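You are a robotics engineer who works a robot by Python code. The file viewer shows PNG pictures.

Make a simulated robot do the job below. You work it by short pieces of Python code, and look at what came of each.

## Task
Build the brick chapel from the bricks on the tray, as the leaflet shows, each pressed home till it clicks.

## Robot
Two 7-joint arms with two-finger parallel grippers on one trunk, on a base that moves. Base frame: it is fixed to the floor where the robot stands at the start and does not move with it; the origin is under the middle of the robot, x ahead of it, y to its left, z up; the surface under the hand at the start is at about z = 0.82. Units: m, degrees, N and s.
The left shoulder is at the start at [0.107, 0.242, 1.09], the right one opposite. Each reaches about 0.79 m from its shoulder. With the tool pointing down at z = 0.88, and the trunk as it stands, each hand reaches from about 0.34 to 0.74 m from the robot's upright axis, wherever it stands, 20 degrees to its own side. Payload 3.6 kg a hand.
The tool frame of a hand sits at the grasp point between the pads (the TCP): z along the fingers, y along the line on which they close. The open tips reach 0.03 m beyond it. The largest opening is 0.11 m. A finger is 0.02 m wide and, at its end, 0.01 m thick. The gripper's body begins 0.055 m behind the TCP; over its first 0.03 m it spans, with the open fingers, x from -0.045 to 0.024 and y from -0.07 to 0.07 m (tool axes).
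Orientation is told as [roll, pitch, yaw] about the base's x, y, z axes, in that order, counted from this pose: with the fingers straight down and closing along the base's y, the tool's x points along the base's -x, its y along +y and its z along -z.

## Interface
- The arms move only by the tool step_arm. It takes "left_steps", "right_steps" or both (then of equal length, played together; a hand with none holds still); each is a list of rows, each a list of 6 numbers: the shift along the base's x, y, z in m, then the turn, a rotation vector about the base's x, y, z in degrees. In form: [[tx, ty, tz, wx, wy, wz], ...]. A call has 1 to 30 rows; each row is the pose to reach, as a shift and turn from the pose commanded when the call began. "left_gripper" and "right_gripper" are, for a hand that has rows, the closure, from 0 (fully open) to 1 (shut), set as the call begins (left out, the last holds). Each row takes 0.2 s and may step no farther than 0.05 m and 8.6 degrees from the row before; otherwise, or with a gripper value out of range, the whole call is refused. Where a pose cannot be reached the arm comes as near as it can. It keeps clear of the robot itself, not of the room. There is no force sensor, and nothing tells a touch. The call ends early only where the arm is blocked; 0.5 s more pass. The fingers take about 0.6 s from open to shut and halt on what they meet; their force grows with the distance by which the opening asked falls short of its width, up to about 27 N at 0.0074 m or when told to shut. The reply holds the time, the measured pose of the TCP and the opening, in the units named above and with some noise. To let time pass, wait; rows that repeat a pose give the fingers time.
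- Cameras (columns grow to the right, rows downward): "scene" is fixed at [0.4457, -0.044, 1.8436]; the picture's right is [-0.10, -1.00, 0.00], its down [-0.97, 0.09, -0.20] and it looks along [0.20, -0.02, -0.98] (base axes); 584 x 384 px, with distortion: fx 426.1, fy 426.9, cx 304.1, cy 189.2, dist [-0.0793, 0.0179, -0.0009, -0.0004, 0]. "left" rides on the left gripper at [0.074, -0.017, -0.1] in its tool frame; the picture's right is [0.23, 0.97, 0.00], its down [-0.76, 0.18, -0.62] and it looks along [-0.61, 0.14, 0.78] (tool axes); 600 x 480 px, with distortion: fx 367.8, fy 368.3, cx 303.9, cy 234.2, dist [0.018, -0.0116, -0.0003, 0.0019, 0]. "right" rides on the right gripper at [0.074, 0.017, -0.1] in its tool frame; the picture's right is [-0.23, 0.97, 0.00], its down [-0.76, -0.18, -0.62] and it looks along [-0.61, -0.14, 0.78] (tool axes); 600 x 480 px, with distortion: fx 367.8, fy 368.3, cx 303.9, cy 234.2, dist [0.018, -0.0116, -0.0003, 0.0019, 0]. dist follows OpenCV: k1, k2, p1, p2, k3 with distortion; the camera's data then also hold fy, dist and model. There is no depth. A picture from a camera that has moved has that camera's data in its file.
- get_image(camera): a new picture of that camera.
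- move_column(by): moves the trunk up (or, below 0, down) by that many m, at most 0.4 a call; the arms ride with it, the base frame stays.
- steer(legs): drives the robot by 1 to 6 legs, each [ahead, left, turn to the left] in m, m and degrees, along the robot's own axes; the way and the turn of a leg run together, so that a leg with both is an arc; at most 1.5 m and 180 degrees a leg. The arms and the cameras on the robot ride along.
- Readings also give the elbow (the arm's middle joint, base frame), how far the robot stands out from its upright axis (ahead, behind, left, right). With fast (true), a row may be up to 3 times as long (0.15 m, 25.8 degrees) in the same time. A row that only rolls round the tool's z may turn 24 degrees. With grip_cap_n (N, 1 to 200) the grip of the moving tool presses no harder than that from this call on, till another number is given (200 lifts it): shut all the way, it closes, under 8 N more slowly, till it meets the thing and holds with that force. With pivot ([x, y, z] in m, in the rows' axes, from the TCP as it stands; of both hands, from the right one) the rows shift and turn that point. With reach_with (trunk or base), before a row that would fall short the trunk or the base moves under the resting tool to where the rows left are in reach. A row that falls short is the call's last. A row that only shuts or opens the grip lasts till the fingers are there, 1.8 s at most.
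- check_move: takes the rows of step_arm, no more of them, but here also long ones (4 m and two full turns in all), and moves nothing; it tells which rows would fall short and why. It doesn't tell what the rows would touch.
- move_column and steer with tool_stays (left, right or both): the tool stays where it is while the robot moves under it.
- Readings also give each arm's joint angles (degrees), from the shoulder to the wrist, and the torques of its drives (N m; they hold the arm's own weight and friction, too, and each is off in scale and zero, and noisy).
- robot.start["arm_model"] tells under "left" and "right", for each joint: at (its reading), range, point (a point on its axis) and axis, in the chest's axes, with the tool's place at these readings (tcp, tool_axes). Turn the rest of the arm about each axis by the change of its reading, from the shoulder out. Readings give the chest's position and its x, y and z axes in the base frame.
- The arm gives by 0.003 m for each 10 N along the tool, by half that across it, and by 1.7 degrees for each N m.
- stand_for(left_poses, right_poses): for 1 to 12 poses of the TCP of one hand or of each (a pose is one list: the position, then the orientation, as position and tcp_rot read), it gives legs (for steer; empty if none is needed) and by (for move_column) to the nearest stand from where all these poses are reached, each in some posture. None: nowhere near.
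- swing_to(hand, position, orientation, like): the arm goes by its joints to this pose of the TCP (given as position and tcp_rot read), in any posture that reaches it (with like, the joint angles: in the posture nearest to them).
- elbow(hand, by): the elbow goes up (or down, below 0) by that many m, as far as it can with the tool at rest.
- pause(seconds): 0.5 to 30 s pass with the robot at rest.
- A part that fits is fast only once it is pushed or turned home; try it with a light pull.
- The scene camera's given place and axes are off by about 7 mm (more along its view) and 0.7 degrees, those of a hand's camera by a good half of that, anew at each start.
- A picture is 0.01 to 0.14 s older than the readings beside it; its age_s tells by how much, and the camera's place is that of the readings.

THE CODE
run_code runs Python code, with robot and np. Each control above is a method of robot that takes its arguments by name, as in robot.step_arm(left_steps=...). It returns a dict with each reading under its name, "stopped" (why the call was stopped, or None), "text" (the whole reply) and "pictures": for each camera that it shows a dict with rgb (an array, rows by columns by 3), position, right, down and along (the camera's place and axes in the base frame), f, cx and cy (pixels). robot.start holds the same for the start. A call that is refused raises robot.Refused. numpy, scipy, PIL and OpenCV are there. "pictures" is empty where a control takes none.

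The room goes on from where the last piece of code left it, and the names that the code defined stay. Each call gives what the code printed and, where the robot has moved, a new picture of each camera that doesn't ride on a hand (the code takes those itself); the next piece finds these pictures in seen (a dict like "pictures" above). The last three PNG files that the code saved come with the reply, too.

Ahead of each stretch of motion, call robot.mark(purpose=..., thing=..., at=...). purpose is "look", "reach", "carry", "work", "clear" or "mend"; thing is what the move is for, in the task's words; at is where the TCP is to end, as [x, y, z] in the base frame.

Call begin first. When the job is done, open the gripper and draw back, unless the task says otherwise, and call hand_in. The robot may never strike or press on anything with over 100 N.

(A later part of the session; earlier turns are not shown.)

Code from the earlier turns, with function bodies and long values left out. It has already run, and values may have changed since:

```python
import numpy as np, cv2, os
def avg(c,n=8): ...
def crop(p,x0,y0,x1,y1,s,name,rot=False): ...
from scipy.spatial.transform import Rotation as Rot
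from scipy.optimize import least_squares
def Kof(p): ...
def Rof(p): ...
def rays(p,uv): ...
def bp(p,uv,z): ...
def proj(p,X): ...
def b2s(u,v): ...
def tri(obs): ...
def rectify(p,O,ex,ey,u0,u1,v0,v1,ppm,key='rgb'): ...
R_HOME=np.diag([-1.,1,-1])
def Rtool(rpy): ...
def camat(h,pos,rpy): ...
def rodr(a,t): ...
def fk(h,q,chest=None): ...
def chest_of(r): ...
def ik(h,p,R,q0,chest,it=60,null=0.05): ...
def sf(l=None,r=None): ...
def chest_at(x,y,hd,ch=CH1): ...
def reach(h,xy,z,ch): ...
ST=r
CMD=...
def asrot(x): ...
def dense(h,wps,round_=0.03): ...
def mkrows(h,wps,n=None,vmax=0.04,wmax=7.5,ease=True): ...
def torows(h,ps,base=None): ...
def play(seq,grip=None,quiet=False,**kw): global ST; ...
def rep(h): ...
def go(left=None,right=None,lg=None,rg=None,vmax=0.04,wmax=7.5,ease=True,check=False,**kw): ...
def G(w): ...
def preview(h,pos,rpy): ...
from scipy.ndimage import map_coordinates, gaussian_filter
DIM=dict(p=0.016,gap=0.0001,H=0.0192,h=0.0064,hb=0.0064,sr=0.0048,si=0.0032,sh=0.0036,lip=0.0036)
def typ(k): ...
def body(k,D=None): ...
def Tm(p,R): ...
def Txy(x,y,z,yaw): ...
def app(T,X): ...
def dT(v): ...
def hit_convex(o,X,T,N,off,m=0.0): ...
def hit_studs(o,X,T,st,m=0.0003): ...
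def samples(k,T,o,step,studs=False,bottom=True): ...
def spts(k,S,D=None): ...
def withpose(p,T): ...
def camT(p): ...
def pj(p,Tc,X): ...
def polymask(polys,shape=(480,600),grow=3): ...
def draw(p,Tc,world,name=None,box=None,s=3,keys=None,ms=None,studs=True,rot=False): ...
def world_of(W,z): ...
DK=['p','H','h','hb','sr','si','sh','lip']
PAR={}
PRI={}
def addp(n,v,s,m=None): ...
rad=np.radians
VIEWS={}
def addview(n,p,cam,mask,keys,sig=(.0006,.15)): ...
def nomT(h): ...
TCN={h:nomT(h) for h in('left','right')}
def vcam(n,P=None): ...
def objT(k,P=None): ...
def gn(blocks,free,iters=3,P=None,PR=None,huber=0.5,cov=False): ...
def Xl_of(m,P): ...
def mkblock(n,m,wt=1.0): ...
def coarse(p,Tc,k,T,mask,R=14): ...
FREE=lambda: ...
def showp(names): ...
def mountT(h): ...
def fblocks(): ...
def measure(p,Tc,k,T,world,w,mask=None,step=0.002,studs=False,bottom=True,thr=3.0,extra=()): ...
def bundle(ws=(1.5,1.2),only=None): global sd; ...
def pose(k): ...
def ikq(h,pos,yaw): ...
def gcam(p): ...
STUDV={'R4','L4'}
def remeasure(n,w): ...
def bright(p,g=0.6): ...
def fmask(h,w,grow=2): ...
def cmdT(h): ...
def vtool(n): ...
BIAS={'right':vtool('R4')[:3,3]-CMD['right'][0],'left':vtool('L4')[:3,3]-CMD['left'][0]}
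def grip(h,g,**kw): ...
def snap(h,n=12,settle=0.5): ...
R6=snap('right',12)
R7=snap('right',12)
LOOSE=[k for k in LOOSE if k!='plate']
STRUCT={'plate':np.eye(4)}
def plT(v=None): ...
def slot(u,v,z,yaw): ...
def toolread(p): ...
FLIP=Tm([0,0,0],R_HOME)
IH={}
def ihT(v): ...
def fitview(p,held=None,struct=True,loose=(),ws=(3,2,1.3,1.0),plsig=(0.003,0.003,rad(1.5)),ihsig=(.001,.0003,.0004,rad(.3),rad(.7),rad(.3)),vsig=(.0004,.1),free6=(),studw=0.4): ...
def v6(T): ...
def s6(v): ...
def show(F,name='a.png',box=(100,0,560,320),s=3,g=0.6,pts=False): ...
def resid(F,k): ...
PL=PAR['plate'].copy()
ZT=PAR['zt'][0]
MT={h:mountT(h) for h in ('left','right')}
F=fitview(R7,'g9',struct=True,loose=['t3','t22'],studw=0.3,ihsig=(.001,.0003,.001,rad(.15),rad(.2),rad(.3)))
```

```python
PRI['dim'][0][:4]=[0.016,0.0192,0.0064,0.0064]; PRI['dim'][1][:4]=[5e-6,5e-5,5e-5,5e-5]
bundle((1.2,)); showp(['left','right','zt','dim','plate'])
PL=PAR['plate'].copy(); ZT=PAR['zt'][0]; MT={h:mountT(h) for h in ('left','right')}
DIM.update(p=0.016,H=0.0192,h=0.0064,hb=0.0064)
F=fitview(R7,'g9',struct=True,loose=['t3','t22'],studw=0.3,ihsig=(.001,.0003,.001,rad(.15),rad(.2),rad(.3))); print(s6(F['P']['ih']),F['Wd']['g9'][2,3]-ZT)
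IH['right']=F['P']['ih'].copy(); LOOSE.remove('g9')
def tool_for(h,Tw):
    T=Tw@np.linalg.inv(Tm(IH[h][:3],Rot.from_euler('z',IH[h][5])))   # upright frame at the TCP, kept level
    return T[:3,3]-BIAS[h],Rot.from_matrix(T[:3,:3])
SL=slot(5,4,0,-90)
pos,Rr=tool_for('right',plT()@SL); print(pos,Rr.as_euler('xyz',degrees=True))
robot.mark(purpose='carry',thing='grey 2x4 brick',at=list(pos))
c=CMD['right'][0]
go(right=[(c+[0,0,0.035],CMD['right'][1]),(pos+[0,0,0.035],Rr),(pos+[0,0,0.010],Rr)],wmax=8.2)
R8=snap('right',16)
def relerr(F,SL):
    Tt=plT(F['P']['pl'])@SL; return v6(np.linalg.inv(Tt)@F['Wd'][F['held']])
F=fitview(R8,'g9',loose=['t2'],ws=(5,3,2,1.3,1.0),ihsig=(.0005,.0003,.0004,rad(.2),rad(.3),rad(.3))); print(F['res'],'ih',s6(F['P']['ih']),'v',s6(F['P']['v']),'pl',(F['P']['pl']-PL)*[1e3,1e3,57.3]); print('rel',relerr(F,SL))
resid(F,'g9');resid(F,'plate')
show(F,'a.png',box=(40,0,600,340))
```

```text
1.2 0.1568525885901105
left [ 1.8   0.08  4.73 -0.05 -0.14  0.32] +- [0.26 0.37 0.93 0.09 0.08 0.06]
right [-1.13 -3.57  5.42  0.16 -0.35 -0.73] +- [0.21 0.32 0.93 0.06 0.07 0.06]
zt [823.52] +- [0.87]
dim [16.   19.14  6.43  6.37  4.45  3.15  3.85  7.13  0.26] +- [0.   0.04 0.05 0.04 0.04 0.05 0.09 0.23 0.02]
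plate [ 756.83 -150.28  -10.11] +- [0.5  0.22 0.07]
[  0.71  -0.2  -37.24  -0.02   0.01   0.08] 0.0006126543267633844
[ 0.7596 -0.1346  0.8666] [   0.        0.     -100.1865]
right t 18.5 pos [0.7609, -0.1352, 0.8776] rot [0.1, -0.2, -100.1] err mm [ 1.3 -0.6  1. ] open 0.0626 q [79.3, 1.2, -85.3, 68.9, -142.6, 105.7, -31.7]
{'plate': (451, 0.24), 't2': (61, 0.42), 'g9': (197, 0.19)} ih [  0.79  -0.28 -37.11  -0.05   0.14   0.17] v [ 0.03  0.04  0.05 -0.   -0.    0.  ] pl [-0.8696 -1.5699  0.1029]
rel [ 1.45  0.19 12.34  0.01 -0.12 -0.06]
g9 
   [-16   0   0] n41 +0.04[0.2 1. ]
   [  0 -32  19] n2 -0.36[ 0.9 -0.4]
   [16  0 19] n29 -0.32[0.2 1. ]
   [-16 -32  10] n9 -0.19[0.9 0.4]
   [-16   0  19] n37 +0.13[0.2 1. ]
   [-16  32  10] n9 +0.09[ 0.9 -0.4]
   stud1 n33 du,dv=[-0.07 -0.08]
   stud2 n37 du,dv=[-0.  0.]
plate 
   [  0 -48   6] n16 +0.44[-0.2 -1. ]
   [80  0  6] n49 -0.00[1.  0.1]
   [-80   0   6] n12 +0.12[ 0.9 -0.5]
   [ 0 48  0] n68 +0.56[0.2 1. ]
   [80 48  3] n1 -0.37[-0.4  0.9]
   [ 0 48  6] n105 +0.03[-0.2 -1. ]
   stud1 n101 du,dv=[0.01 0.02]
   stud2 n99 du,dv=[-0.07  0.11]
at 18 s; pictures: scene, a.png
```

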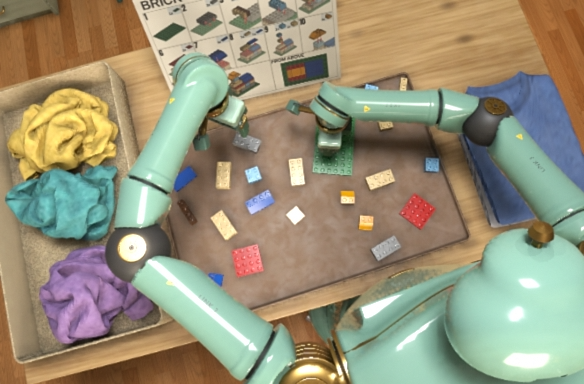

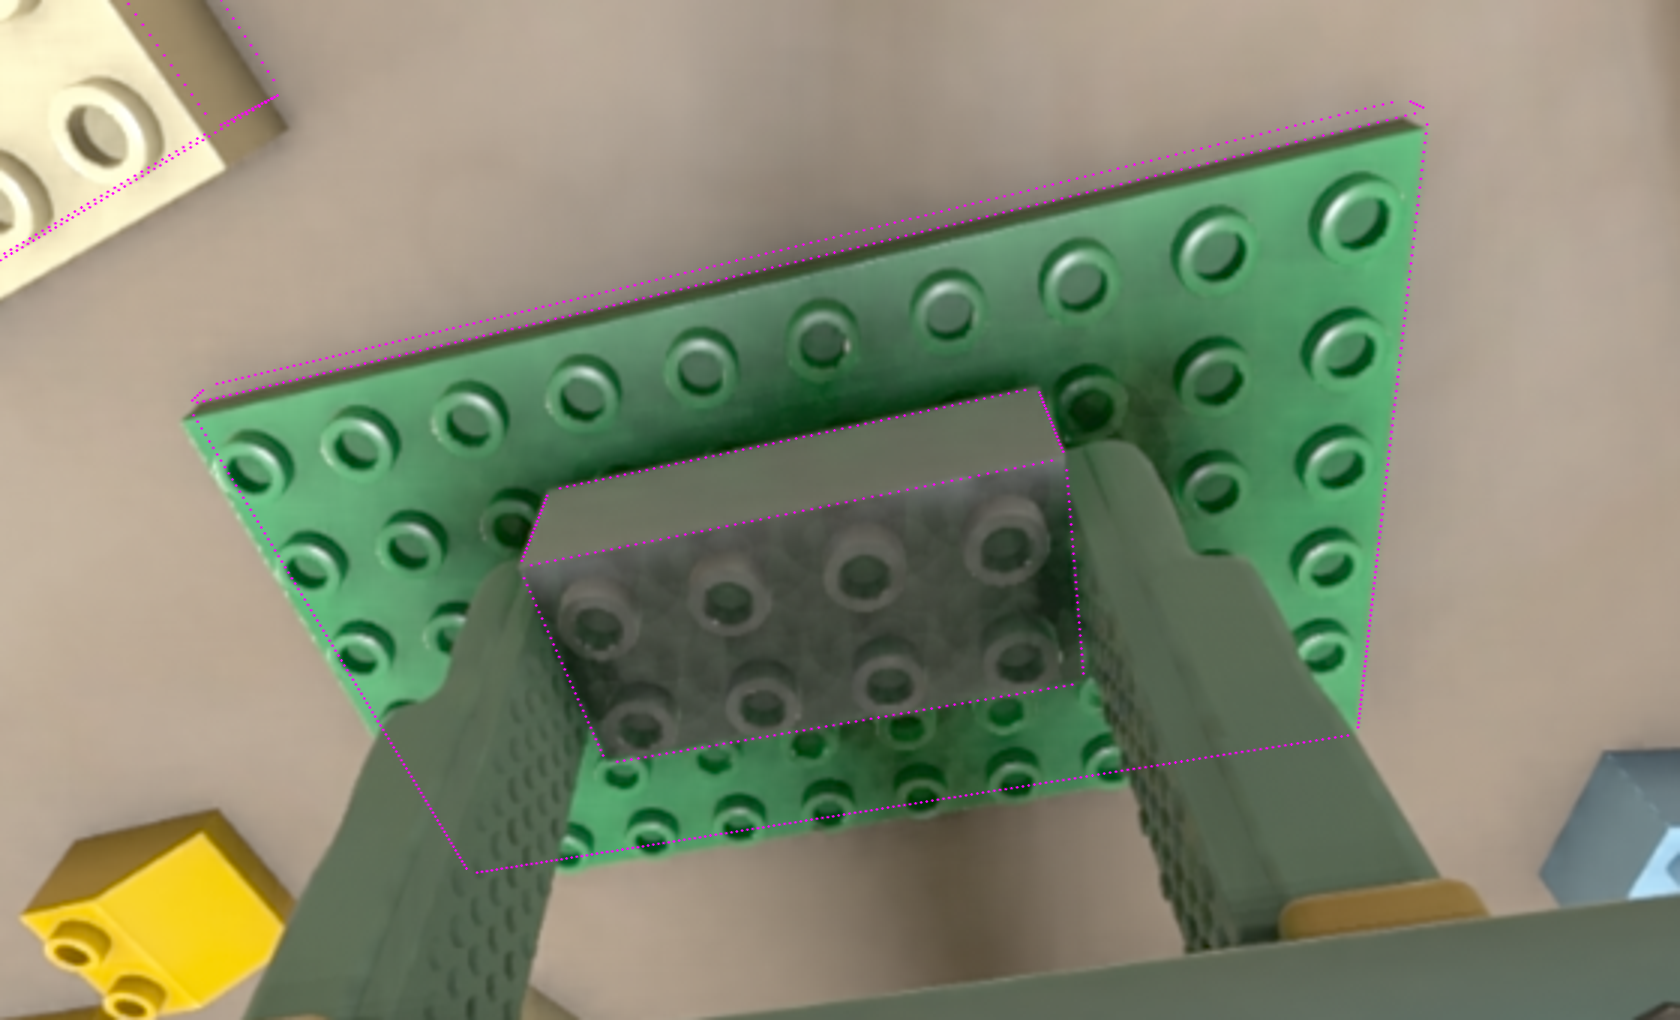

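```python
def vis_samples(p,Tc,k,T,world,mask,step=0.002,studs=False):
    o=Tc[:3,3]; S=samples(k,T,o,step,studs)
    if len(S)==0: return np.zeros((0,3)),np.zeros((0,2))
    Xl,Tl=spts(k,S); X=app(T,Xl); uv=pj(p,Tc,X); Hh,W=p['rgb'].shape[:2]
    ok=(((X-o)@Tc[:3,2])>0.02)&(uv[:,0]>3)&(uv[:,0]<W-4)&(uv[:,1]>3)&(uv[:,1]<Hh-4)&(np.linalg.norm(np.cross(X-o,Tc[:3,2]),axis=1)<1.3*((X-o)@Tc[:3,2]))
    X,Tl,uv=X[ok],Tl[ok],uv[ok]
    if len(X)==0: return np.zeros((0,3)),np.zeros((0,2))
    ok=~mask[uv[:,1].round().astype(int),uv[:,0].round().astype(int)]; Xs=X+(o-X)/np.linalg.norm(o-X,axis=1)[:,None]*0.0005
    for k2,T2 in world.items():
        if k2!=k and np.linalg.norm(T2[:3,3]-T[:3,3])<0.2: B2=body(k2); ok&=~hit_convex(o,Xs,T2,B2['N'],B2['off'])
    X,Tl,uv=X[ok],Tl[ok],uv[ok]
    if len(X)==0: return np.zeros((0,3)),np.zeros((0,2))
    tg=pj(p,Tc,X+Tl@T[:3,:3].T*2e-4)-uv; tg/=np.linalg.norm(tg,axis=1)[:,None]
    return X,np.c_[-tg[:,1],tg[:,0]]
def coarse3(p,Tc,keys,world,mask,R=0.007,st=0.0005):
    A_=[vis_samples(p,Tc,k,world[k],world,mask) for k in keys]; X=np.vstack([a[0] for a in A_]); nr=np.vstack([a[1] for a in A_])
    if len(X)<15: return None
    if 'gx' not in p: f=255*(p['f32']/255)**0.7; p['gx']=gaussian_filter(f,(1,1,0),order=(0,1,0)); p['gy']=gaussian_filter(f,(1,1,0),order=(1,0,0))
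    d=np.arange(-R,R+1e-9,st); D=np.array([(a,b,0) for a in d for b in d]); uv=pj(p,Tc,(X[None]+D[:,None]).reshape(-1,3)).reshape(len(D),len(X),2).round().astype(int)
    I=np.clip(uv[...,1],0,479);J=np.clip(uv[...,0],0,599)
    sc=np.sqrt(np.linalg.norm(p['gx'][I,J]*nr[None,:,0,None]+p['gy'][I,J]*nr[None,:,1,None],axis=2)).mean(1)
    return D[sc.argmax()][:2]
def heldmask(F):
    k=F['held']; uv=pj(F['p'],F['Tc'],app(F['Wd'][k],np.vstack([body(k)['V'],body(k)['V']+[0,0,0.004]])))
    return polymask([cv2.convexHull(uv.astype(np.int32)).reshape(-1,2)],grow=2)
mk=fmask('right',0.063)|heldmask(F)
addview('R8',R8,'right',mk,LOOSE+['plate'],(.0004,.1)); STUDV.add('R8')
Wd={k:objT(k) for k in LOOSE+['plate']}; bl=[]
for k in ['plate','t2','o1','b2']:
    d=coarse3(R8,vcam('R8'),[k],Wd,mk); print(k,d)
    c=np.array([[0,0,0.01]]); uv=pj(R8,vcam('R8'),app(objT(k),c)+np.r_[d,0])[0]
    bl.append((['right','vR8',k,'zt'],(lambda P,k=k,c=c,uv=uv:pj(R8,vcam('R8',P),app(objT(k,P),c))[0]-uv),np.ones(2)*1.0))
old=[mkblock(n,m,2) for n,v in VIEWS.items() for m in v['ms']]
print(gn(old+bl,FREE(),iters=3,huber=5))
for w in (3,2,1.5,1.2):
    remeasure('R8',w); e,sd=gn([mkblock(n,m,2) for n,v in VIEWS.items() for m in v['ms']],FREE(),iters=2,cov=True)
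showp(['left','right','zt','plate']+['v'+n for n in VIEWS if n!='S0'])
print([ (b[1](PAR)*4).round(2) for b in fblocks()])
draw(bright(R8),vcam('R8'),{k:objT(k) for k in LOOSE+['plate']},'a.png',(0,0,600,340),3,studs=False)
```

```text
plate [-0.0015 -0.0035]
t2 [-0.003 -0.003]
o1 [-0.005  -0.0045]
b2 [-0.0005 -0.005 ]
0.1718464750212507
left [ 1.76  2.97 -0.38  0.01 -0.14  0.37] +- [0.58 1.83 2.2  0.1  0.09 0.1 ]
right [-1.69 -2.28  0.63  0.14 -0.38 -0.68] +- [0.38 1.74 2.16 0.05 0.07 0.08]
zt [828.65] +- [2.76]
plate [ 755.14 -150.76  -10.15] +- [0.29 0.28 0.09]
vL0 [ 0.26  0.46  0.38 -0.08  0.08 -0.08] +- [0.41 0.4  0.39 0.08 0.09 0.07]
vR0 [-0.46  0.25  0.02  0.03 -0.03 -0.04] +- [0.32 0.43 0.32 0.07 0.07 0.06]
vL1 [-0.2   0.09 -0.2  -0.04 -0.09  0.03] +- [0.46 0.41 0.4  0.08 0.09 0.07]
vR1 [ 0.35 -0.04  0.01  0.02  0.   -0.04] +- [0.35 0.43 0.33 0.06 0.06 0.05]
vL2 [ 0.19  1.   -0.2   0.03 -0.    0.05] +- [0.51 0.46 0.37 0.08 0.1  0.07]
vR2 [-0.01  0.48 -0.67 -0.04 -0.03 -0.03] +- [0.42 0.38 0.37 0.07 0.08 0.05]
vR4 [ 0.15  0.15 -0.6   0.01  0.05 -0.09] +- [0.22 0.24 0.19 0.06 0.06 0.05]
vL4 [-0.13 -0.67 -0.01  0.04  0.01  0.02] +- [0.34 0.32 0.33 0.08 0.08 0.07]
vR5 [ 0.07 -0.23 -0.4   0.01 -0.03  0.01] +- [0.21 0.23 0.19 0.07 0.07 0.05]
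vR6 [-0.35 -0.41 -0.25  0.01 -0.03  0.02] +- [0.21 0.22 0.19 0.06 0.06 0.05]
vR8 [ 0.19  0.17  1.56 -0.01  0.05  0.09] +- [0.39 0.39 0.2  0.06 0.06 0.05]
[array([ 6.11, -4.02,  5.3 , -4.38, -4.88, -5.36, -3.98, -6.25]), array([ 5.94, -3.19,  5.11, -2.41, -3.49, -0.57, -3.54, -1.27])]
at 18 s; pictures: a.png
```

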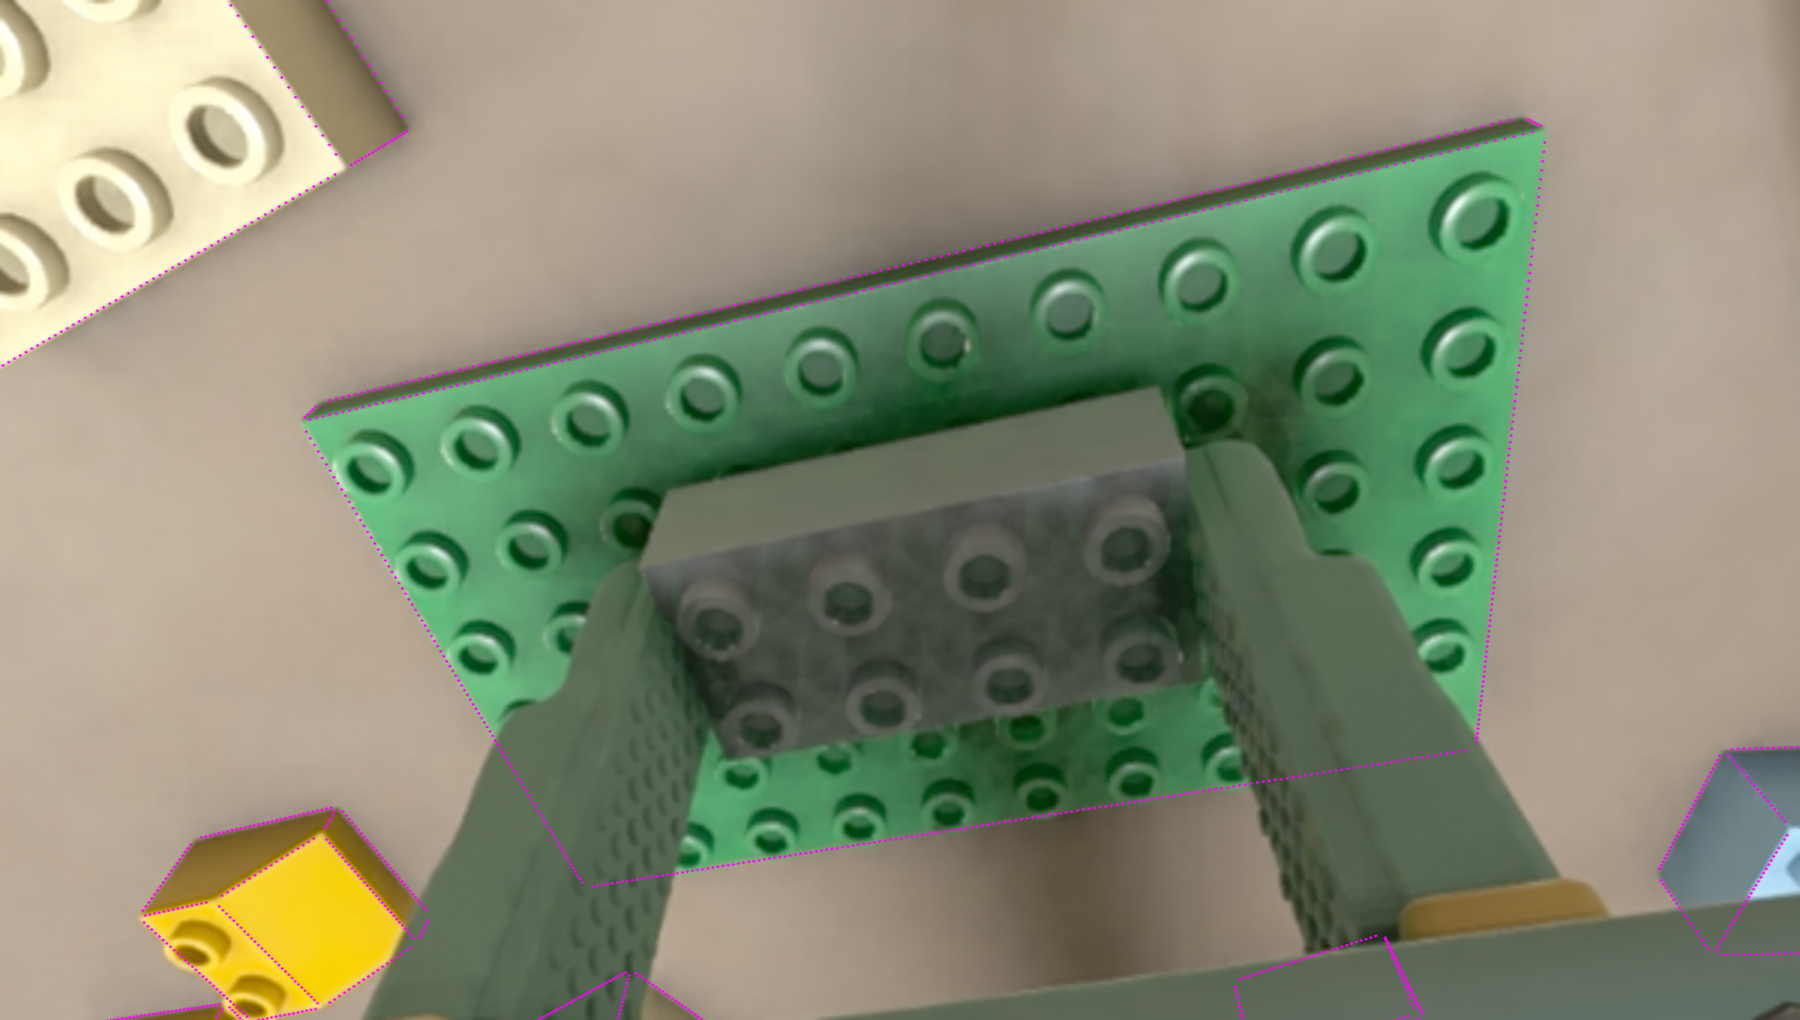

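```python
for n in VIEWS:
    if n!='S0': PRI['v'+n]=(np.zeros(6),np.array([.001]*3+[rad(.15)]*3))
def body(k,D=None):
    D=D or DIM; nx,ny,hk,kind=typ(k); a=nx*D['p']/2-D['gap']; b=ny*D['p']/2-D['gap']; H=D[hk]
    prof=[(-a,0),(a,0),(a,H),(D['cr'],H),(-a,D['lip'])] if kind=='s' else [(-a,0),(a,0),(a,H),(-a,H)]
    n=len(prof); V=np.array([(x,-b,z) for x,z in prof]+[(x,b,z) for x,z in prof])
    N=[];E=[]
    for i in range(n):
        dx,dz=np.subtract(prof[(i+1)%n],prof[i]); v=np.array([dz,0,-dx]); N.append(v/np.linalg.norm(v))
    N+=[np.array([0,-1.,0]),np.array([0,1.,0])]
    off=[N[i]@V[i] for i in range(n)]+[b,b]
    for i in range(n):
        j=(i+1)%n; E+=[(i,j,i,n),(i+n,j+n,i,n+1),(i,i+n,(i-1)%n,i)]
    st=[] if kind=='t' else [((i-(nx-1)/2)*D['p'],(j-(ny-1)/2)*D['p'],H) for i in range(nx) for j in range(ny) if kind!='s' or i==1]
    return dict(V=V,N=np.array(N),off=np.array(off),E=E,st=np.array(st).reshape(-1,3),H=H,kind=kind)
DK.append('cr'); PAR['dim']=np.r_[PAR['dim'],0.002]; PRI['dim']=(np.r_[PRI['dim'][0],0.002],np.r_[PRI['dim'][1],0.002]); DIM['cr']=0.002
bundle((1.5,1.2)); bundle((1.2,)); print(DK)
showp(['left','right','zt','dim','fing','plate']+['v'+n for n in VIEWS if n!='S0'])
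print([ (b[1](PAR)*4).round(2) for b in fblocks()])
PL=PAR['plate'].copy(); ZT=PAR['zt'][0]; MT={h:mountT(h) for h in ('left','right')}; DIM.update(p=0.016,H=0.0192,h=0.0064,hb=0.0064)
def fitview(p,held=None,struct=True,loose=(),ws=(3,2,1.3,1.0),plsig=(0.003,0.003,rad(1.5)),ihsig=(.001,.0003,.0004,rad(.3),rad(.7),rad(.3)),vsig=(.0012,.2),free6=(),studw=0.4,R=0.006,v0=None):
    h=p['cam']; T0=toolread(p); mask=fmask(h,p['open']+(0.001 if held else 0))
    P={'v':np.zeros(6) if v0 is None else v0.copy(),'pl':PL.copy()}; PR={'v':(np.zeros(6),np.array([vsig[0]]*3+[rad(vsig[1])]*3)),'pl':(PL.copy(),np.array(plsig))}
    Tf={}
    if struct:
        for k in STRUCT:
            if k in free6:
                P['f'+k]=np.zeros(6); PR['f'+k]=(np.zeros(6),np.array([.002,.002,.004,rad(4),rad(4),rad(3)])); Tf[k]=(['pl','f'+k],lambda P,k=k:plT(P['pl'])@STRUCT[k]@dT(P['f'+k]))
            else: Tf[k]=(['pl'],lambda P,k=k:plT(P['pl'])@STRUCT[k])
    for k in loose:
        P[k]=PAR[k].copy(); PR[k]=(PAR[k].copy(),np.array([.003,.003,rad(3)])); Tf[k]=([k],lambda P,k=k:Txy(P[k][0],P[k][1],ZT,np.degrees(P[k][2])))
    if held:
        P['ih']=IH[h].copy(); PR['ih']=(IH[h].copy(),np.array(ihsig)); Tf[held]=(['ih'],lambda P:T0@dT(P['v'])@ihT(P['ih']))
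    cam=lambda P:T0@dT(P['v'])@MT[h]
    def worlds():
        Wd={k:Tf[k][1](P) for k in Tf}; Wo=dict(Wd); Wo.update({k:objT(k) for k in LOOSE if k not in Wd and k!=held}); return Wd,Wo
    if R:
        Wd,Wo=worlds()
        if struct:
            d=coarse3(p,cam(P),list(STRUCT),Wo,mask,R)
            if d is not None: P['pl'][:2]+=d
        for k in loose:
            d=coarse3(p,cam(P),[k],Wo,mask,R)
            if d is not None: P[k][:2]+=d
    for w in ws:
        Wd,Wo=worlds(); Tc=cam(P); ms=[];bl=[]
        for k in Tf:
            m=measure(p,Tc,k,Wd[k],Wo,w,mask,step=0.0015,studs=(w<2.5 and studw>0),thr=1.2)
            if not m or len(m['w'])<6: continue
            ms.append(m); wt=m['w']*np.where(m['S'][:,0]==0,1,studw)*1.2
            bl.append((['v']+Tf[k][0],(lambda P,m=m,k=k:np.sum((pj(p,cam(P),app(Tf[k][1](P),m['Xl']))-m['uv'])*m['n'],1)),wt))
        if not bl: return None
        e,s_=gn(bl,list(P),iters=3,P=P,PR=PR,huber=0.5 if w<2.5 else 1.2,cov=True)
    return dict(P=P,sd=s_,e=e,ms=ms,Wd={k:Tf[k][1](P) for k in Tf},Tc=cam(P),tool=T0@dT(P['v']),p=p,held=held,res={m['k']:(len(m['w']),round(float(np.median(abs(b[1](P)))),2)) for m,b in zip(ms,bl)})
F=fitview(R7,'g9',struct=True,loose=['t3','t22'],studw=0.3,ihsig=(.002,.001,.002,rad(.15),rad(.2),rad(.3))); print(s6(F['P']['ih']),F['Wd']['g9'][2,3]-ZT,s6(F['P']['v']))
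IH['right']=F['P']['ih'].copy()
def summ(F,SL=None):
    print(F['res'],'\n v',s6(F['P']['v']),'pl',((F['P']['pl']-PL)*[1e3,1e3,57.3]).round(2), 'ih '+str(s6(F['P']['ih'])) if F['held'] else '','tool-cmd',((F['tool'][:3,3]-F['p']['cmd'][:3,3])*1000).round(2))
    if SL is not None: print(' rel',relerr(F,SL))
for kw in (dict(),dict(studw=0.02),dict(ihsig=(.002,.001,.002,rad(.3),rad(1),rad(.3)))):
    F=fitview(R8,'g9',loose=['t2','o1'],**kw); summ(F,SL)
resid(F,'g9');resid(F,'plate')
```

```text
1.5 0.15928807250458957
1.2 0.15599573187384574
1.2 0.15578019228245013
['p', 'H', 'h', 'hb', 'sr', 'si', 'sh', 'lip', 'gap', 'cr']
left [ 1.88  0.29  3.37 -0.03 -0.17  0.34] +- [0.28 0.38 0.83 0.1  0.09 0.07]
right [-0.99 -3.47  3.89  0.14 -0.41 -0.67] +- [0.23 0.33 0.81 0.07 0.07 0.06]
zt [825.] +- [0.83]
dim [16.   19.13  6.42  6.37  4.46  3.14  3.87  7.04  0.26  0.43] +- [0.   0.04 0.05 0.04 0.04 0.04 0.07 0.14 0.02 0.18]
fing [ 9.61 55.88  1.7 ] +- [0.09 0.29 0.02]
plate [ 755.98 -150.8   -10.14] +- [0.48 0.36 0.08]
vL0 [-0.08  0.43  0.3  -0.05  0.05 -0.06] +- [0.54 0.51 0.5  0.09 0.1  0.07]
vR0 [-0.23  0.14  0.37  0.05 -0.02 -0.03] +- [0.43 0.52 0.43 0.07 0.08 0.06]
vL1 [-0.66  0.08 -0.41 -0.02 -0.07  0.04] +- [0.63 0.53 0.54 0.09 0.1  0.07]
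vR1 [ 0.6  -0.09  0.4   0.04  0.01 -0.04] +- [0.44 0.54 0.44 0.07 0.07 0.06]
vL2 [ 0.15  1.19 -0.83  0.08 -0.01  0.05] +- [0.71 0.55 0.41 0.09 0.11 0.07]
vR2 [ 0.08  0.38 -0.88  0.04  0.04 -0.04] +- [0.59 0.52 0.51 0.08 0.09 0.06]
vR4 [ 0.54 -0.35 -0.32  0.04  0.07 -0.11] +- [0.4  0.37 0.35 0.08 0.07 0.06]
vL4 [-0.49 -0.81 -0.64 -0.04  0.01 -0.01] +- [0.53 0.46 0.52 0.11 0.12 0.09]
vR5 [ 0.49 -0.81 -0.09  0.03 -0.05 -0.01] +- [0.39 0.36 0.36 0.09 0.09 0.06]
vR6 [ 0.07 -1.01  0.08  0.01 -0.03  0.  ] +- [0.39 0.35 0.36 0.07 0.08 0.06]
vR8 [ 1.5   0.6   1.98 -0.04  0.06  0.06] +- [0.55 0.54 0.37 0.07 0.08 0.06]
[array([ 0.17, -0.11, -0.13,  0.03, -0.18,  0.31,  0.07, -0.46]), array([ 0.15, -0.6 , -0.02,  0.41,  0.19,  0.25, -0.16,  0.18])]
[ -0.01  -0.03 -36.07  -0.04   0.01   0.05] 0.000556947993145096 [ 0.16 -0.3  -0.33  0.07  0.05  0.  ]
{'plate': (616, 0.12), 't2': (92, 0.08), 'o1': (125, 0.09), 'g9': (195, 0.19)} 
 v [ 0.55  0.24  1.88  0.01 -0.    0.02] pl [-0.56 -0.92  0.05] ih [ -0.01  -0.1  -35.91  -0.08   0.24   0.08] tool-cmd [-0.18 -1.62  0.99]
 rel [ 0.17  1.11 10.24 -0.03 -0.03 -0.08]
{'plate': (616, 0.12), 't2': (92, 0.07), 'o1': (125, 0.09), 'g9': (195, 0.19)} 
 v [ 0.55  0.23  1.81 -0.02  0.01  0.02] pl [-0.5  -0.94  0.04] ih [ -0.01  -0.1  -35.9   -0.08   0.25   0.07] tool-cmd [-0.19 -1.62  1.06]
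 rel [ 0.15  1.05 10.31  0.    0.   -0.07]
{'plate': (616, 0.12), 't2': (92, 0.08), 'o1': (125, 0.09), 'g9': (195, 0.19)} 
 v [ 0.55  0.24  1.88  0.01 -0.    0.02] pl [-0.56 -0.92  0.05] ih [ -0.05  -0.1  -35.81  -0.08   0.24   0.09] tool-cmd [-0.18 -1.62  0.99]
 rel [ 0.12  1.11 10.34 -0.03 -0.03 -0.07]
g9 
   [-16   0   0] n41 +0.06[0.2 1. ]
   [  0 -32  19] n2 -0.34[ 0.9 -0.4]
   [16  0 19] n29 -0.32[0.2 1. ]
   [-16 -32  10] n9 -0.14[0.9 0.4]
   [-16   0  19] n36 +0.06[0.2 1. ]
   [-16  32  10] n9 +0.09[ 0.9 -0.4]
   stud1 n33 du,dv=[-0.07 -0.12]
   stud2 n36 du,dv=[-0.   -0.03]
plate 
   [  0 -48   6] n39 -0.01[-0.2 -1. ]
   [80  0  6] n48 +0.01[1.  0.1]
   [-80   0   6] n33 -0.01[ 0.9 -0.5]
   [ 0 48  0] n105 -0.06[0.2 1. ]
   [80 48  3] n3 +0.04[-0.5  0.9]
   [ 0 48  6] n105 -0.06[-0.2 -1. ]
   [-80  48   3] n3 -0.13[0.7 0.7]
   stud1 n136 du,dv=[-0.06  0.06]
   stud2 n144 du,dv=[-0.07  0.03]
at 18 s; pictures: none, as the robot has not moved
```

```python
def corr(F,SL,z,off=(0,0),tilt=False):
    """commanded pose that puts the held part at height z over its slot (offset in slot axes)"""
    Tt=plT(F['P']['pl'])@SL; Tb=F['Wd'][F['held']]; h=F['p']['cam']; Tc=F['p']['cmd']
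    want=Tt@Tm([off[0],off[1],z],np.eye(3)); rv=Rot.from_matrix(want[:3,:3]@Tb[:3,:3].T).as_rotvec()
    if not tilt: rv[:2]=0
    dR=Rot.from_rotvec(rv); lever=Tb[:3,3]-F['tool'][:3,3]
    pos=Tc[:3,3]+(want[:3,3]-Tb[:3,3])-(dR.apply(lever)-lever)
    return pos,dR*Rot.from_matrix(Tc[:3,:3]@R_HOME)
F=fitview(R8,'g9',loose=['t2','o1']); PL=F['P']['pl'].copy(); IH['right']=F['P']['ih'].copy()
w=corr(F,SL,0.0058); go(right=[w])
p=snap('right'); F=fitview(p,'g9',loose=['t2','o1'],R=0.004); summ(F,SL); show(F,box=(40,0,600,340))
print(ST['right_joint torques'])
```

```text
right t 19.1 pos [0.7586, -0.1337, 0.873] rot [0.0, -0.2, -100.1] err mm [0.1 0.5 0.9] open 0.0626 q [78.8, 1.0, -85.5, 68.5, -142.8, 105.2, -31.6]
{'plate': (622, 0.12), 't2': (88, 0.06), 'o1': (122, 0.09), 'g9': (196, 0.17)} 
 v [ 0.15  0.03 -0.38  0.01 -0.03  0.01] pl [0.44 0.42 0.01] ih [ -0.02  -0.1  -35.84  -0.13   0.21   0.1 ] tool-cmd [-0.04 -0.93  1.07]
 rel [-0.22 -0.37  5.95 -0.13 -0.06  0.04]
[17.44, -2.3, 6.88, 2.85, -0.13, 0.01, 0.16]
at 19 s; pictures: scene, a.png
```

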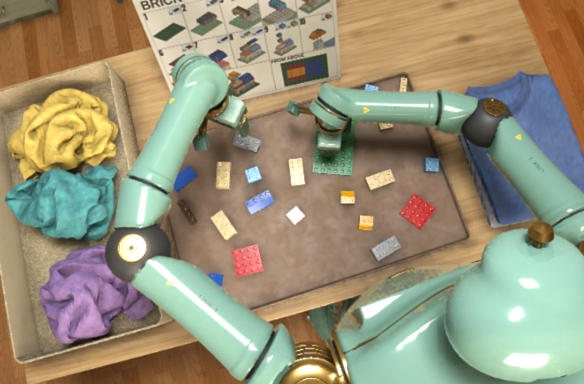

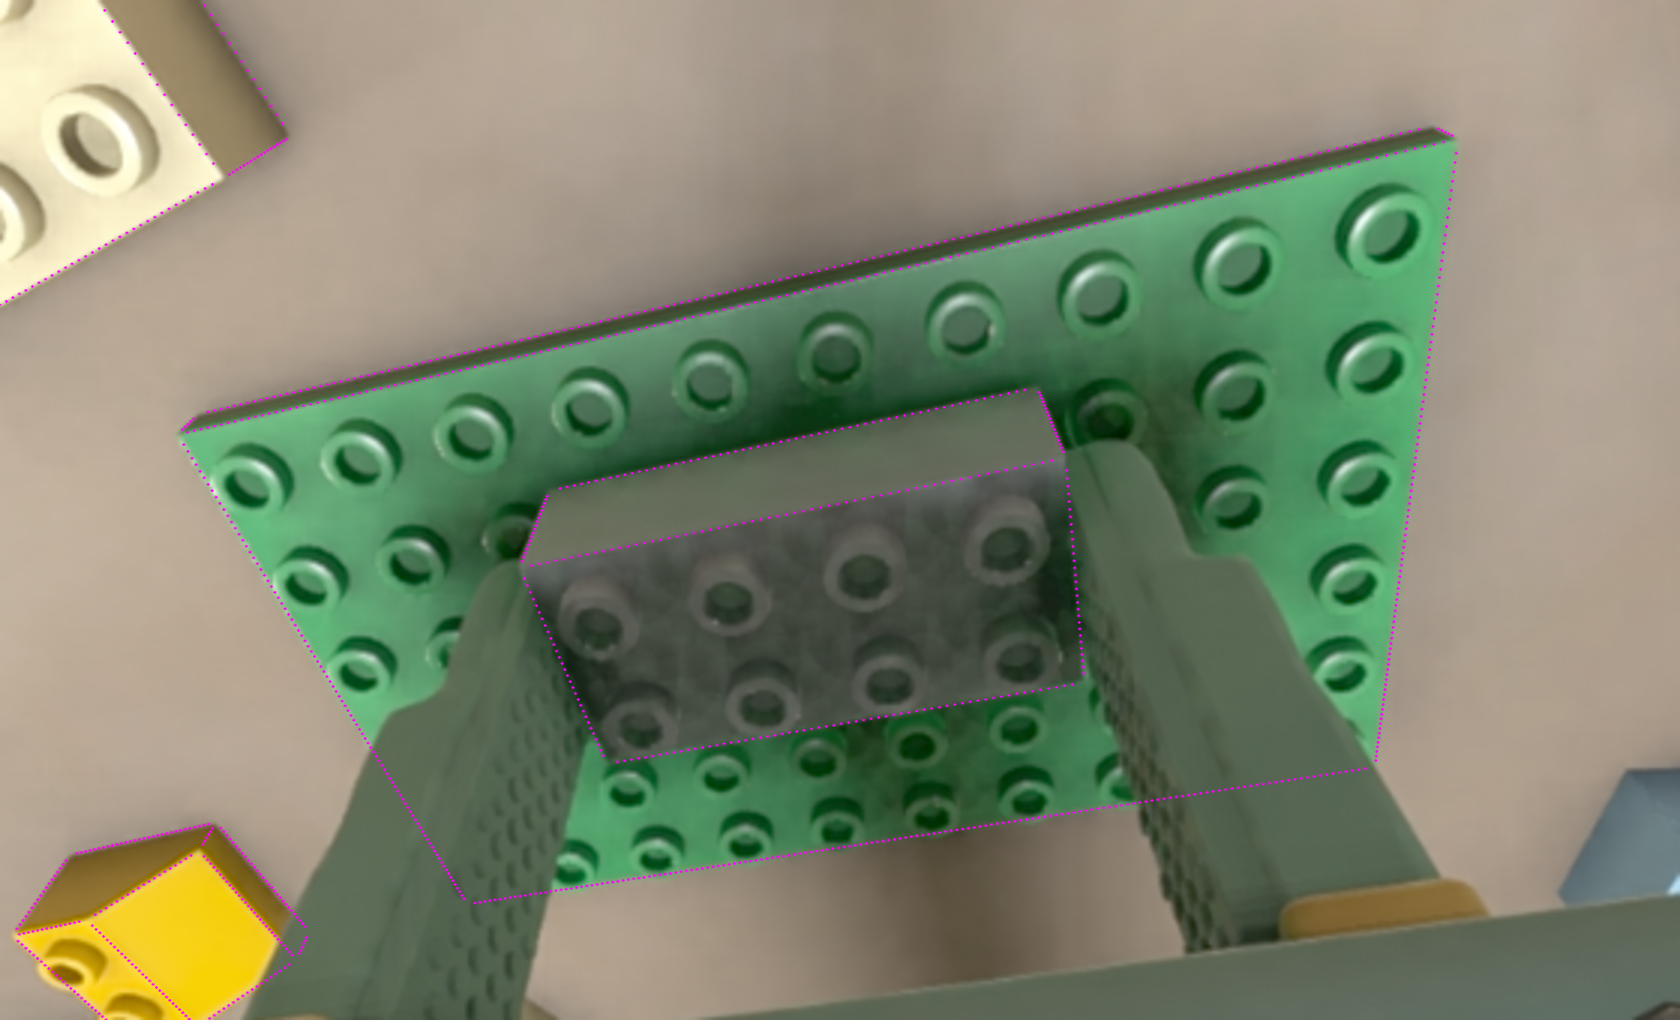

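```python
def upd(F):
    global PL
    PL=F['P']['pl'].copy()
    if F['held']: IH[F['p']['cam']]=F['P']['ih'].copy()
def line(h,w,n,hold=0,g=None,quiet=False):
    ps=mkrows(h,[w],n,ease=False); return play({h:ps+[ps[-1]]*hold},{h:g},quiet=quiet)
upd(F); Fh=F; tq0=np.array(ST['right_joint torques'])
w=corr(Fh,SL,-0.002)
robot.mark(purpose='work',thing='grey 2x4 brick',at=list(corr(Fh,SL,0)[0]))
line('right',w,3)
def force(h,tq0):
    p_,R_,J,_=fk(h,ST[h+'_joint angles'],chest_of(ST)); d=np.array(ST[h+'_joint torques'])-tq0
    return np.linalg.lstsq(J[:3].T,d,rcond=None)[0].round(1)
PRESS=dict(ihsig=(.001,.0004,.002,rad(1),rad(2),rad(.5)),R=0.004)
p=snap('right'); F=fitview(p,'g9',loose=['t2','o1'],**PRESS); summ(F,SL); show(F,box=(40,0,600,340)); print(force('right',tq0))
```

```text
right t 20.0 pos [0.7573, -0.1338, 0.8712] rot [0.1, -0.1, -100.0] err mm [-1.5  0.7  7. ] open 0.0626 q [78.6, 0.7, -85.6, 67.8, -142.7, 104.8, -31.9]
{'plate': (618, 0.11), 't2': (87, 0.1), 'o1': (122, 0.09), 'g9': (194, 0.2)} 
 v [ 0.29 -0.11 -0.58 -0.08  0.08  0.01] pl [ 0.36 -0.2  -0.01] ih [  0.04  -0.12 -35.91  -0.18   0.15   0.02] tool-cmd [ 0.2  -0.52  7.12]
 rel [-0.55 -0.2   3.98 -0.1  -0.09 -0.  ]
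[ -0.3   0.1 -12.2]
at 20 s; pictures: scene, a.png
```

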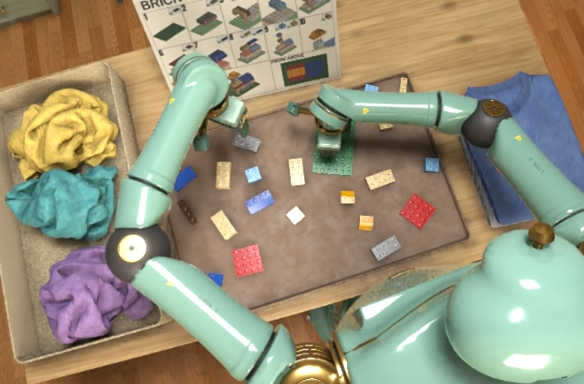

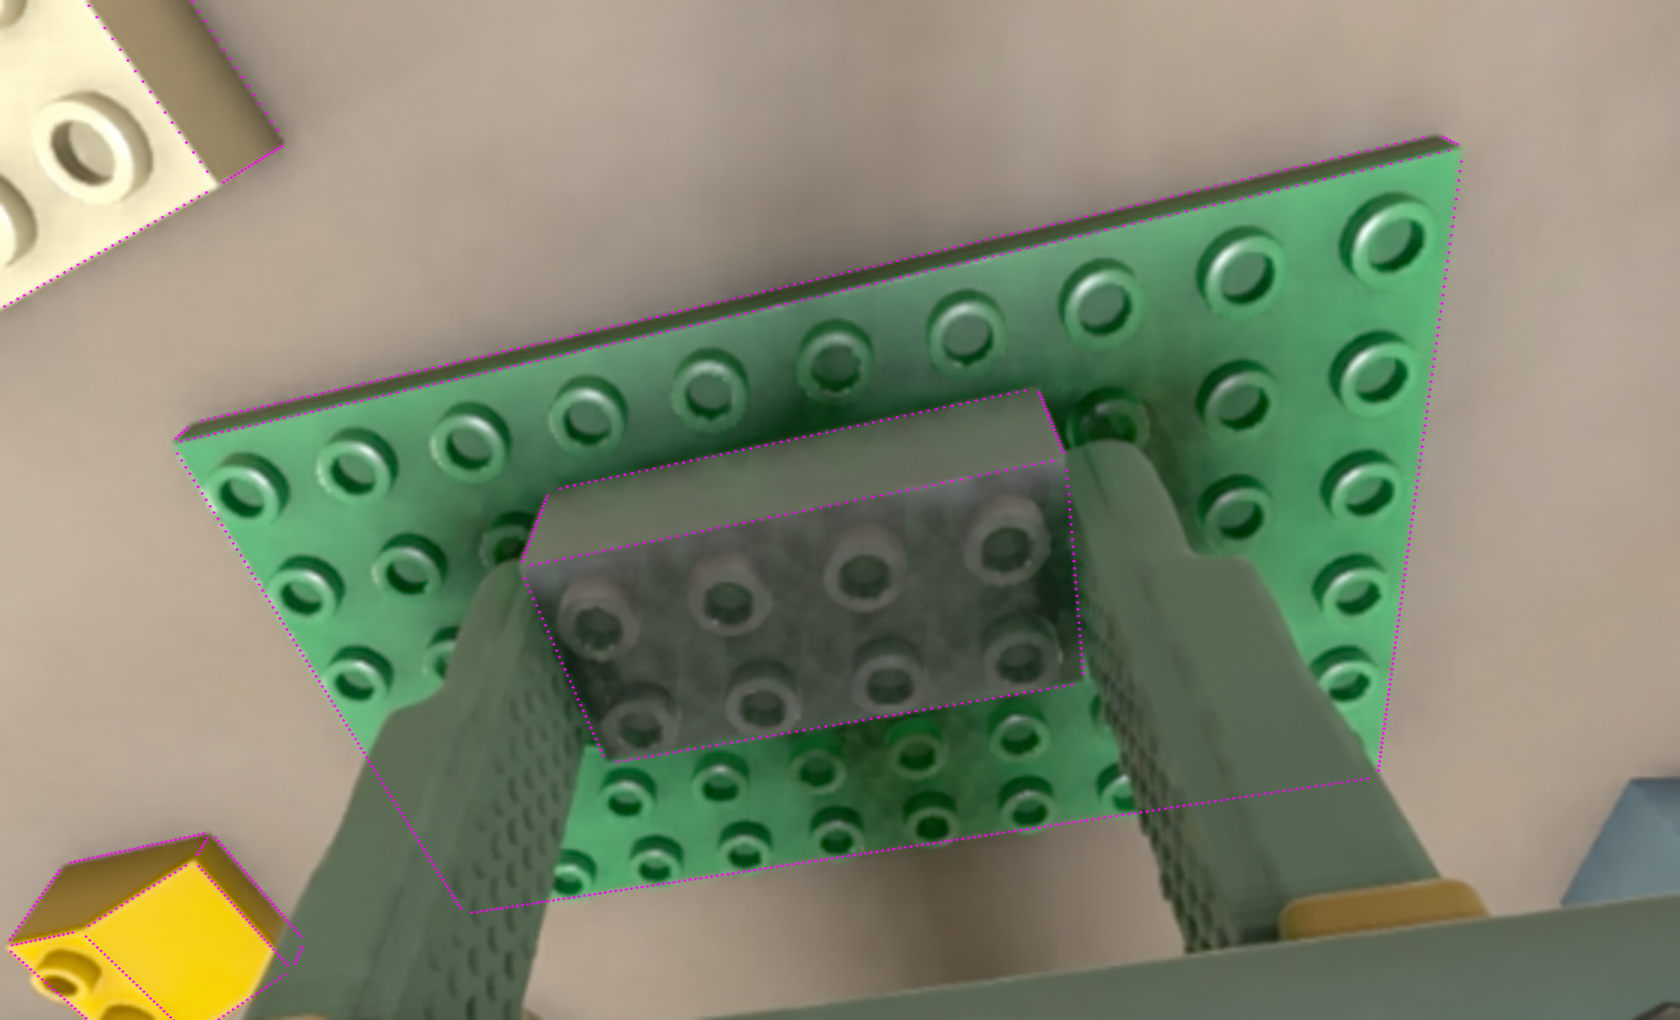

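```python
w=corr(Fh,SL,-0.006,off=(0.0004,0))
line('right',w,2)
p=snap('right'); F=fitview(p,'g9',loose=['t2','o1'],**PRESS); summ(F,SL); show(F,box=(40,0,600,340)); print(force('right',tq0))
```

```text
right t 20.5 pos [0.7573, -0.1337, 0.871] rot [0.1, -0.2, -100.0] err mm [-1.5  1.2 10.8] open 0.0626 q [78.6, 0.6, -85.7, 67.7, -142.7, 104.8, -31.9]
{'plate': (619, 0.11), 't2': (87, 0.09), 'o1': (121, 0.09), 'g9': (195, 0.2)} 
 v [ 0.27 -0.1  -0.77  0.01  0.03  0.01] pl [ 0.33 -0.13  0.02] ih [  0.04  -0.11 -35.91  -0.17   0.15   0.02] tool-cmd [ 0.23  0.02 11.06]
 rel [-0.55 -0.2   3.93 -0.1  -0.2  -0.01]
[ -0.9   2.4 -25.3]
at 21 s; pictures: scene, a.png
```

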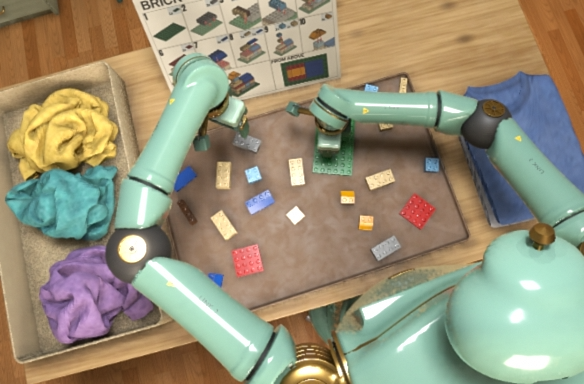

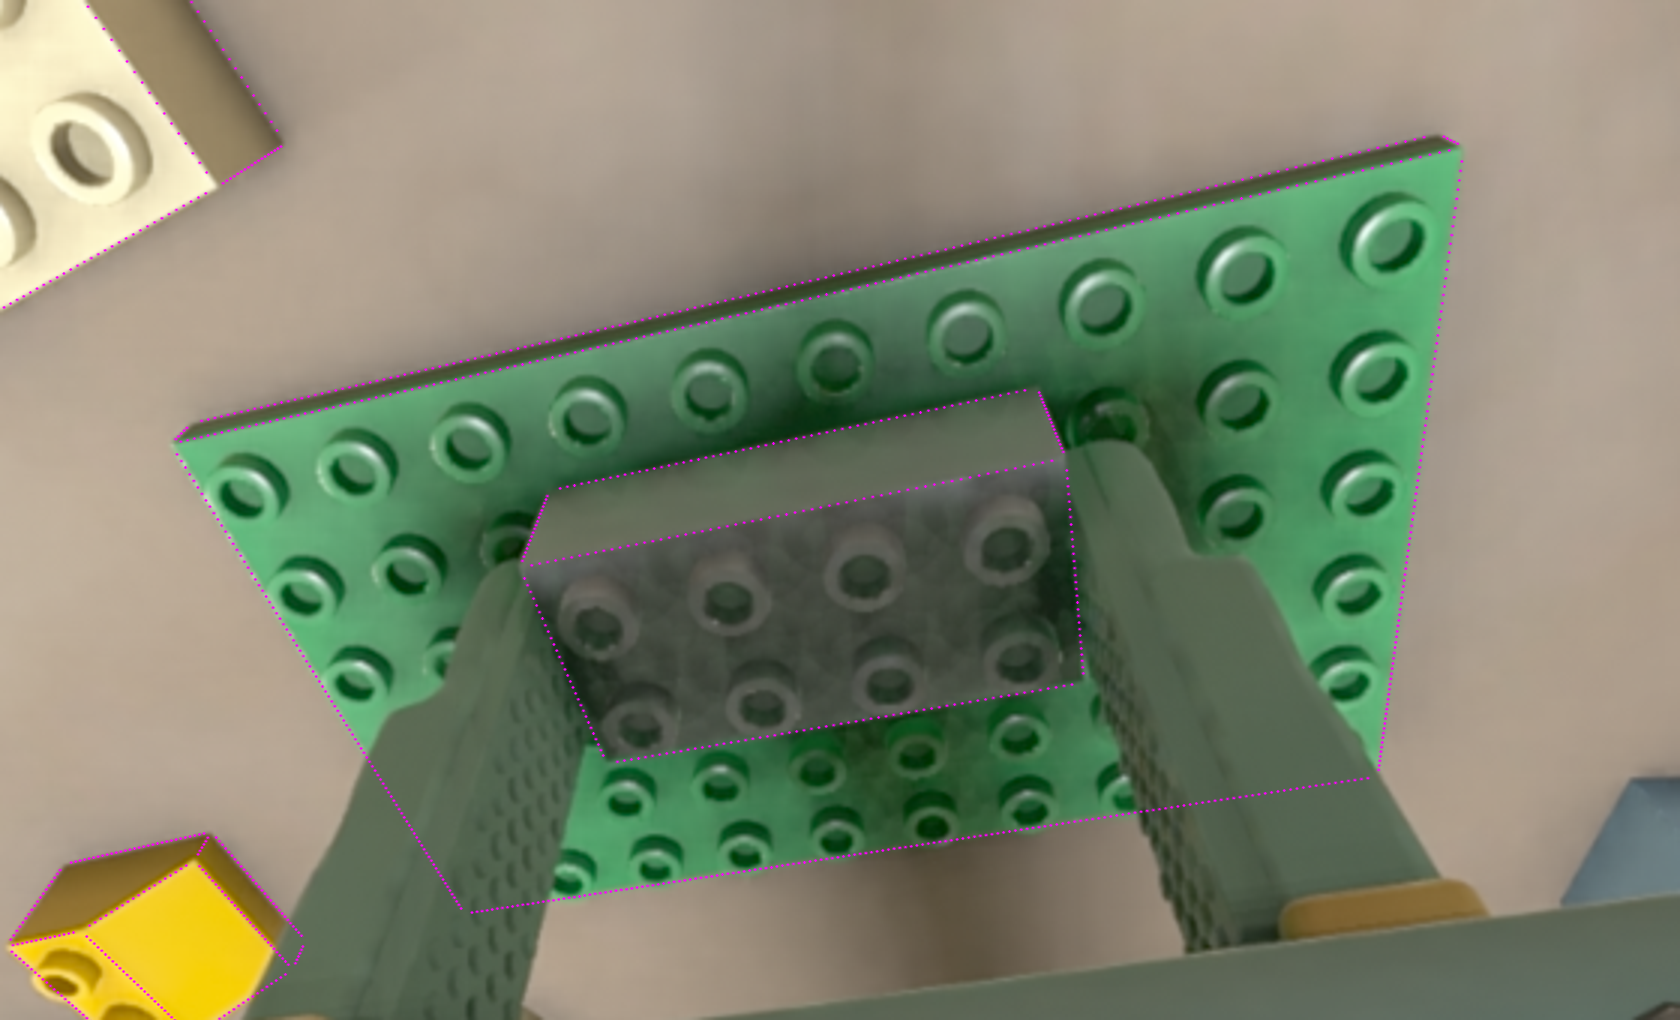

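```python
def circfit(p,Tc,T,centres,r0,z0,a0,a1,sign,w=2.5):
    # radial edge search, then fit radius and height (and lateral shift)
    o=app(np.linalg.inv(T),Tc[None,:3,3])[0]; g=gaussian_filter((p['f32']/255).mean(2)**2.2,0.5); r,z=r0,z0
    for it in range(4):
        C_=[];An=[]
        for c in centres:
            b=np.arctan2(o[1]-c[1],o[0]-c[0])
            for a in np.radians(np.arange(a0,a1+1,10)): C_.append(c);An.append(a+b)
        C_=np.array(C_);An=np.array(An); U=np.c_[np.cos(An),np.sin(An),0*An]
        X=lambda r,z:app(T,C_+U*r+[0,0,z]); uv=pj(p,Tc,X(r,z)); tg=pj(p,Tc,X(r,z)+np.c_[-U[:,1],U[:,0],0*An]@T[:3,:3].T*1e-4)-uv; tg/=np.linalg.norm(tg,axis=1)[:,None]; n=np.c_[-tg[:,1],tg[:,0]]
        n*=np.sign(np.sum(n*(pj(p,Tc,X(r+1e-4,z))-uv),1))[:,None]
        s=np.arange(-w,w,0.1); Pp=uv[:,None]+s[None,:,None]*n[:,None]; pr=map_coordinates(g,[Pp[...,1],Pp[...,0]],order=3); d=sign*np.gradient(pr,axis=1); ds=s[d.argmax(1)]; m=uv+ds[:,None]*n
        q=least_squares(lambda x:np.sum((pj(p,Tc,X(x[0]*1e-3,x[1]*1e-3))-m)*n,1),[r*1e3,z*1e3],loss='cauchy',f_scale=0.3); r,z=q.x*1e-3; w=max(1.5,w*0.8)
    return round(r*1e3,2),round(z*1e3,2),round(float(np.median(abs(q.fun))),2)
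F0=fitview(p,'g9',loose=['t2','o1'],studw=0.01,**PRESS); summ(F0,SL)
st=body('g9')['st']
print('held inner',circfit(p,F0['Tc'],F0['Wd']['g9'],st,0.003,0.0044,-180,170,1))
print('held outer',circfit(p,F0['Tc'],F0['Wd']['g9'],st[:4],0.0046,0.0044,-180,170,-1))
st=body('plate')['st']; st=st[(st[:,1]>0.035)|((st[:,0]>0.05)&(st[:,1]>0))]
print('plate inner',circfit(p,F0['Tc'],F0['Wd']['plate'],st,0.003,0.0044,-180,170,1))
print('plate base near',circfit(p,F0['Tc'],F0['Wd']['plate'],st,0.0047,0.0,-80,80,1))
print('plate outer near',circfit(p,F0['Tc'],F0['Wd']['plate'],st,0.0045,0.004,-80,80,-1))
T=objT('t3'); st=body('t3')['st'][[0,1,4,5,6]]
print('tan inner',circfit(R6,vcam('R6'),T,st,0.003,0.0044,-180,170,1),'base',circfit(R6,vcam('R6'),T,st,0.0047,0.0,-80,80,1),'outer',circfit(R6,vcam('R6'),T,st,0.0045,0.004,-80,80,-1))
resid(F0,'g9')
crop(bright(p,0.5),170,100,450,270,6,'a.png')
```

```text
{'plate': (619, 0.11), 't2': (87, 0.08), 'o1': (121, 0.09), 'g9': (194, 0.2)} 
 v [ 0.27 -0.11 -0.84 -0.02  0.05  0.02] pl [ 0.38 -0.15  0.01] ih [  0.03  -0.11 -35.9   -0.17   0.17   0.01] tool-cmd [ 0.22  0.02 11.13]
 rel [-0.58 -0.25  4.   -0.07 -0.15 -0.02]
held inner (np.float64(3.04), np.float64(4.07), 0.25)
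held outer (np.float64(4.87), np.float64(3.33), 0.4)
plate inner (np.float64(3.12), np.float64(3.97), 0.3)
plate base near (np.float64(4.78), np.float64(0.04), 0.1)
plate outer near (np.float64(4.4), np.float64(3.87), 0.2)
tan inner (np.float64(3.07), np.float64(3.96), 0.1) base (np.float64(4.72), np.float64(-0.09), 0.1) outer (np.float64(4.49), np.float64(3.91), 0.1)
g9 
   [-16   0   0] n41 +0.16[0.2 1. ]
   [  0 -32  19] n2 -0.18[ 0.9 -0.4]
   [16  0 19] n29 -0.35[0.2 1. ]
   [-16 -32  10] n9 -0.19[0.9 0.4]
   [-16   0  19] n36 +0.00[0.2 1. ]
   [-16  32  10] n9 +0.16[ 0.9 -0.4]
   stud1 n32 du,dv=[-0.01 -0.13]
   stud2 n36 du,dv=[-0.02 -0.03]
at 21 s; pictures: a.png
```

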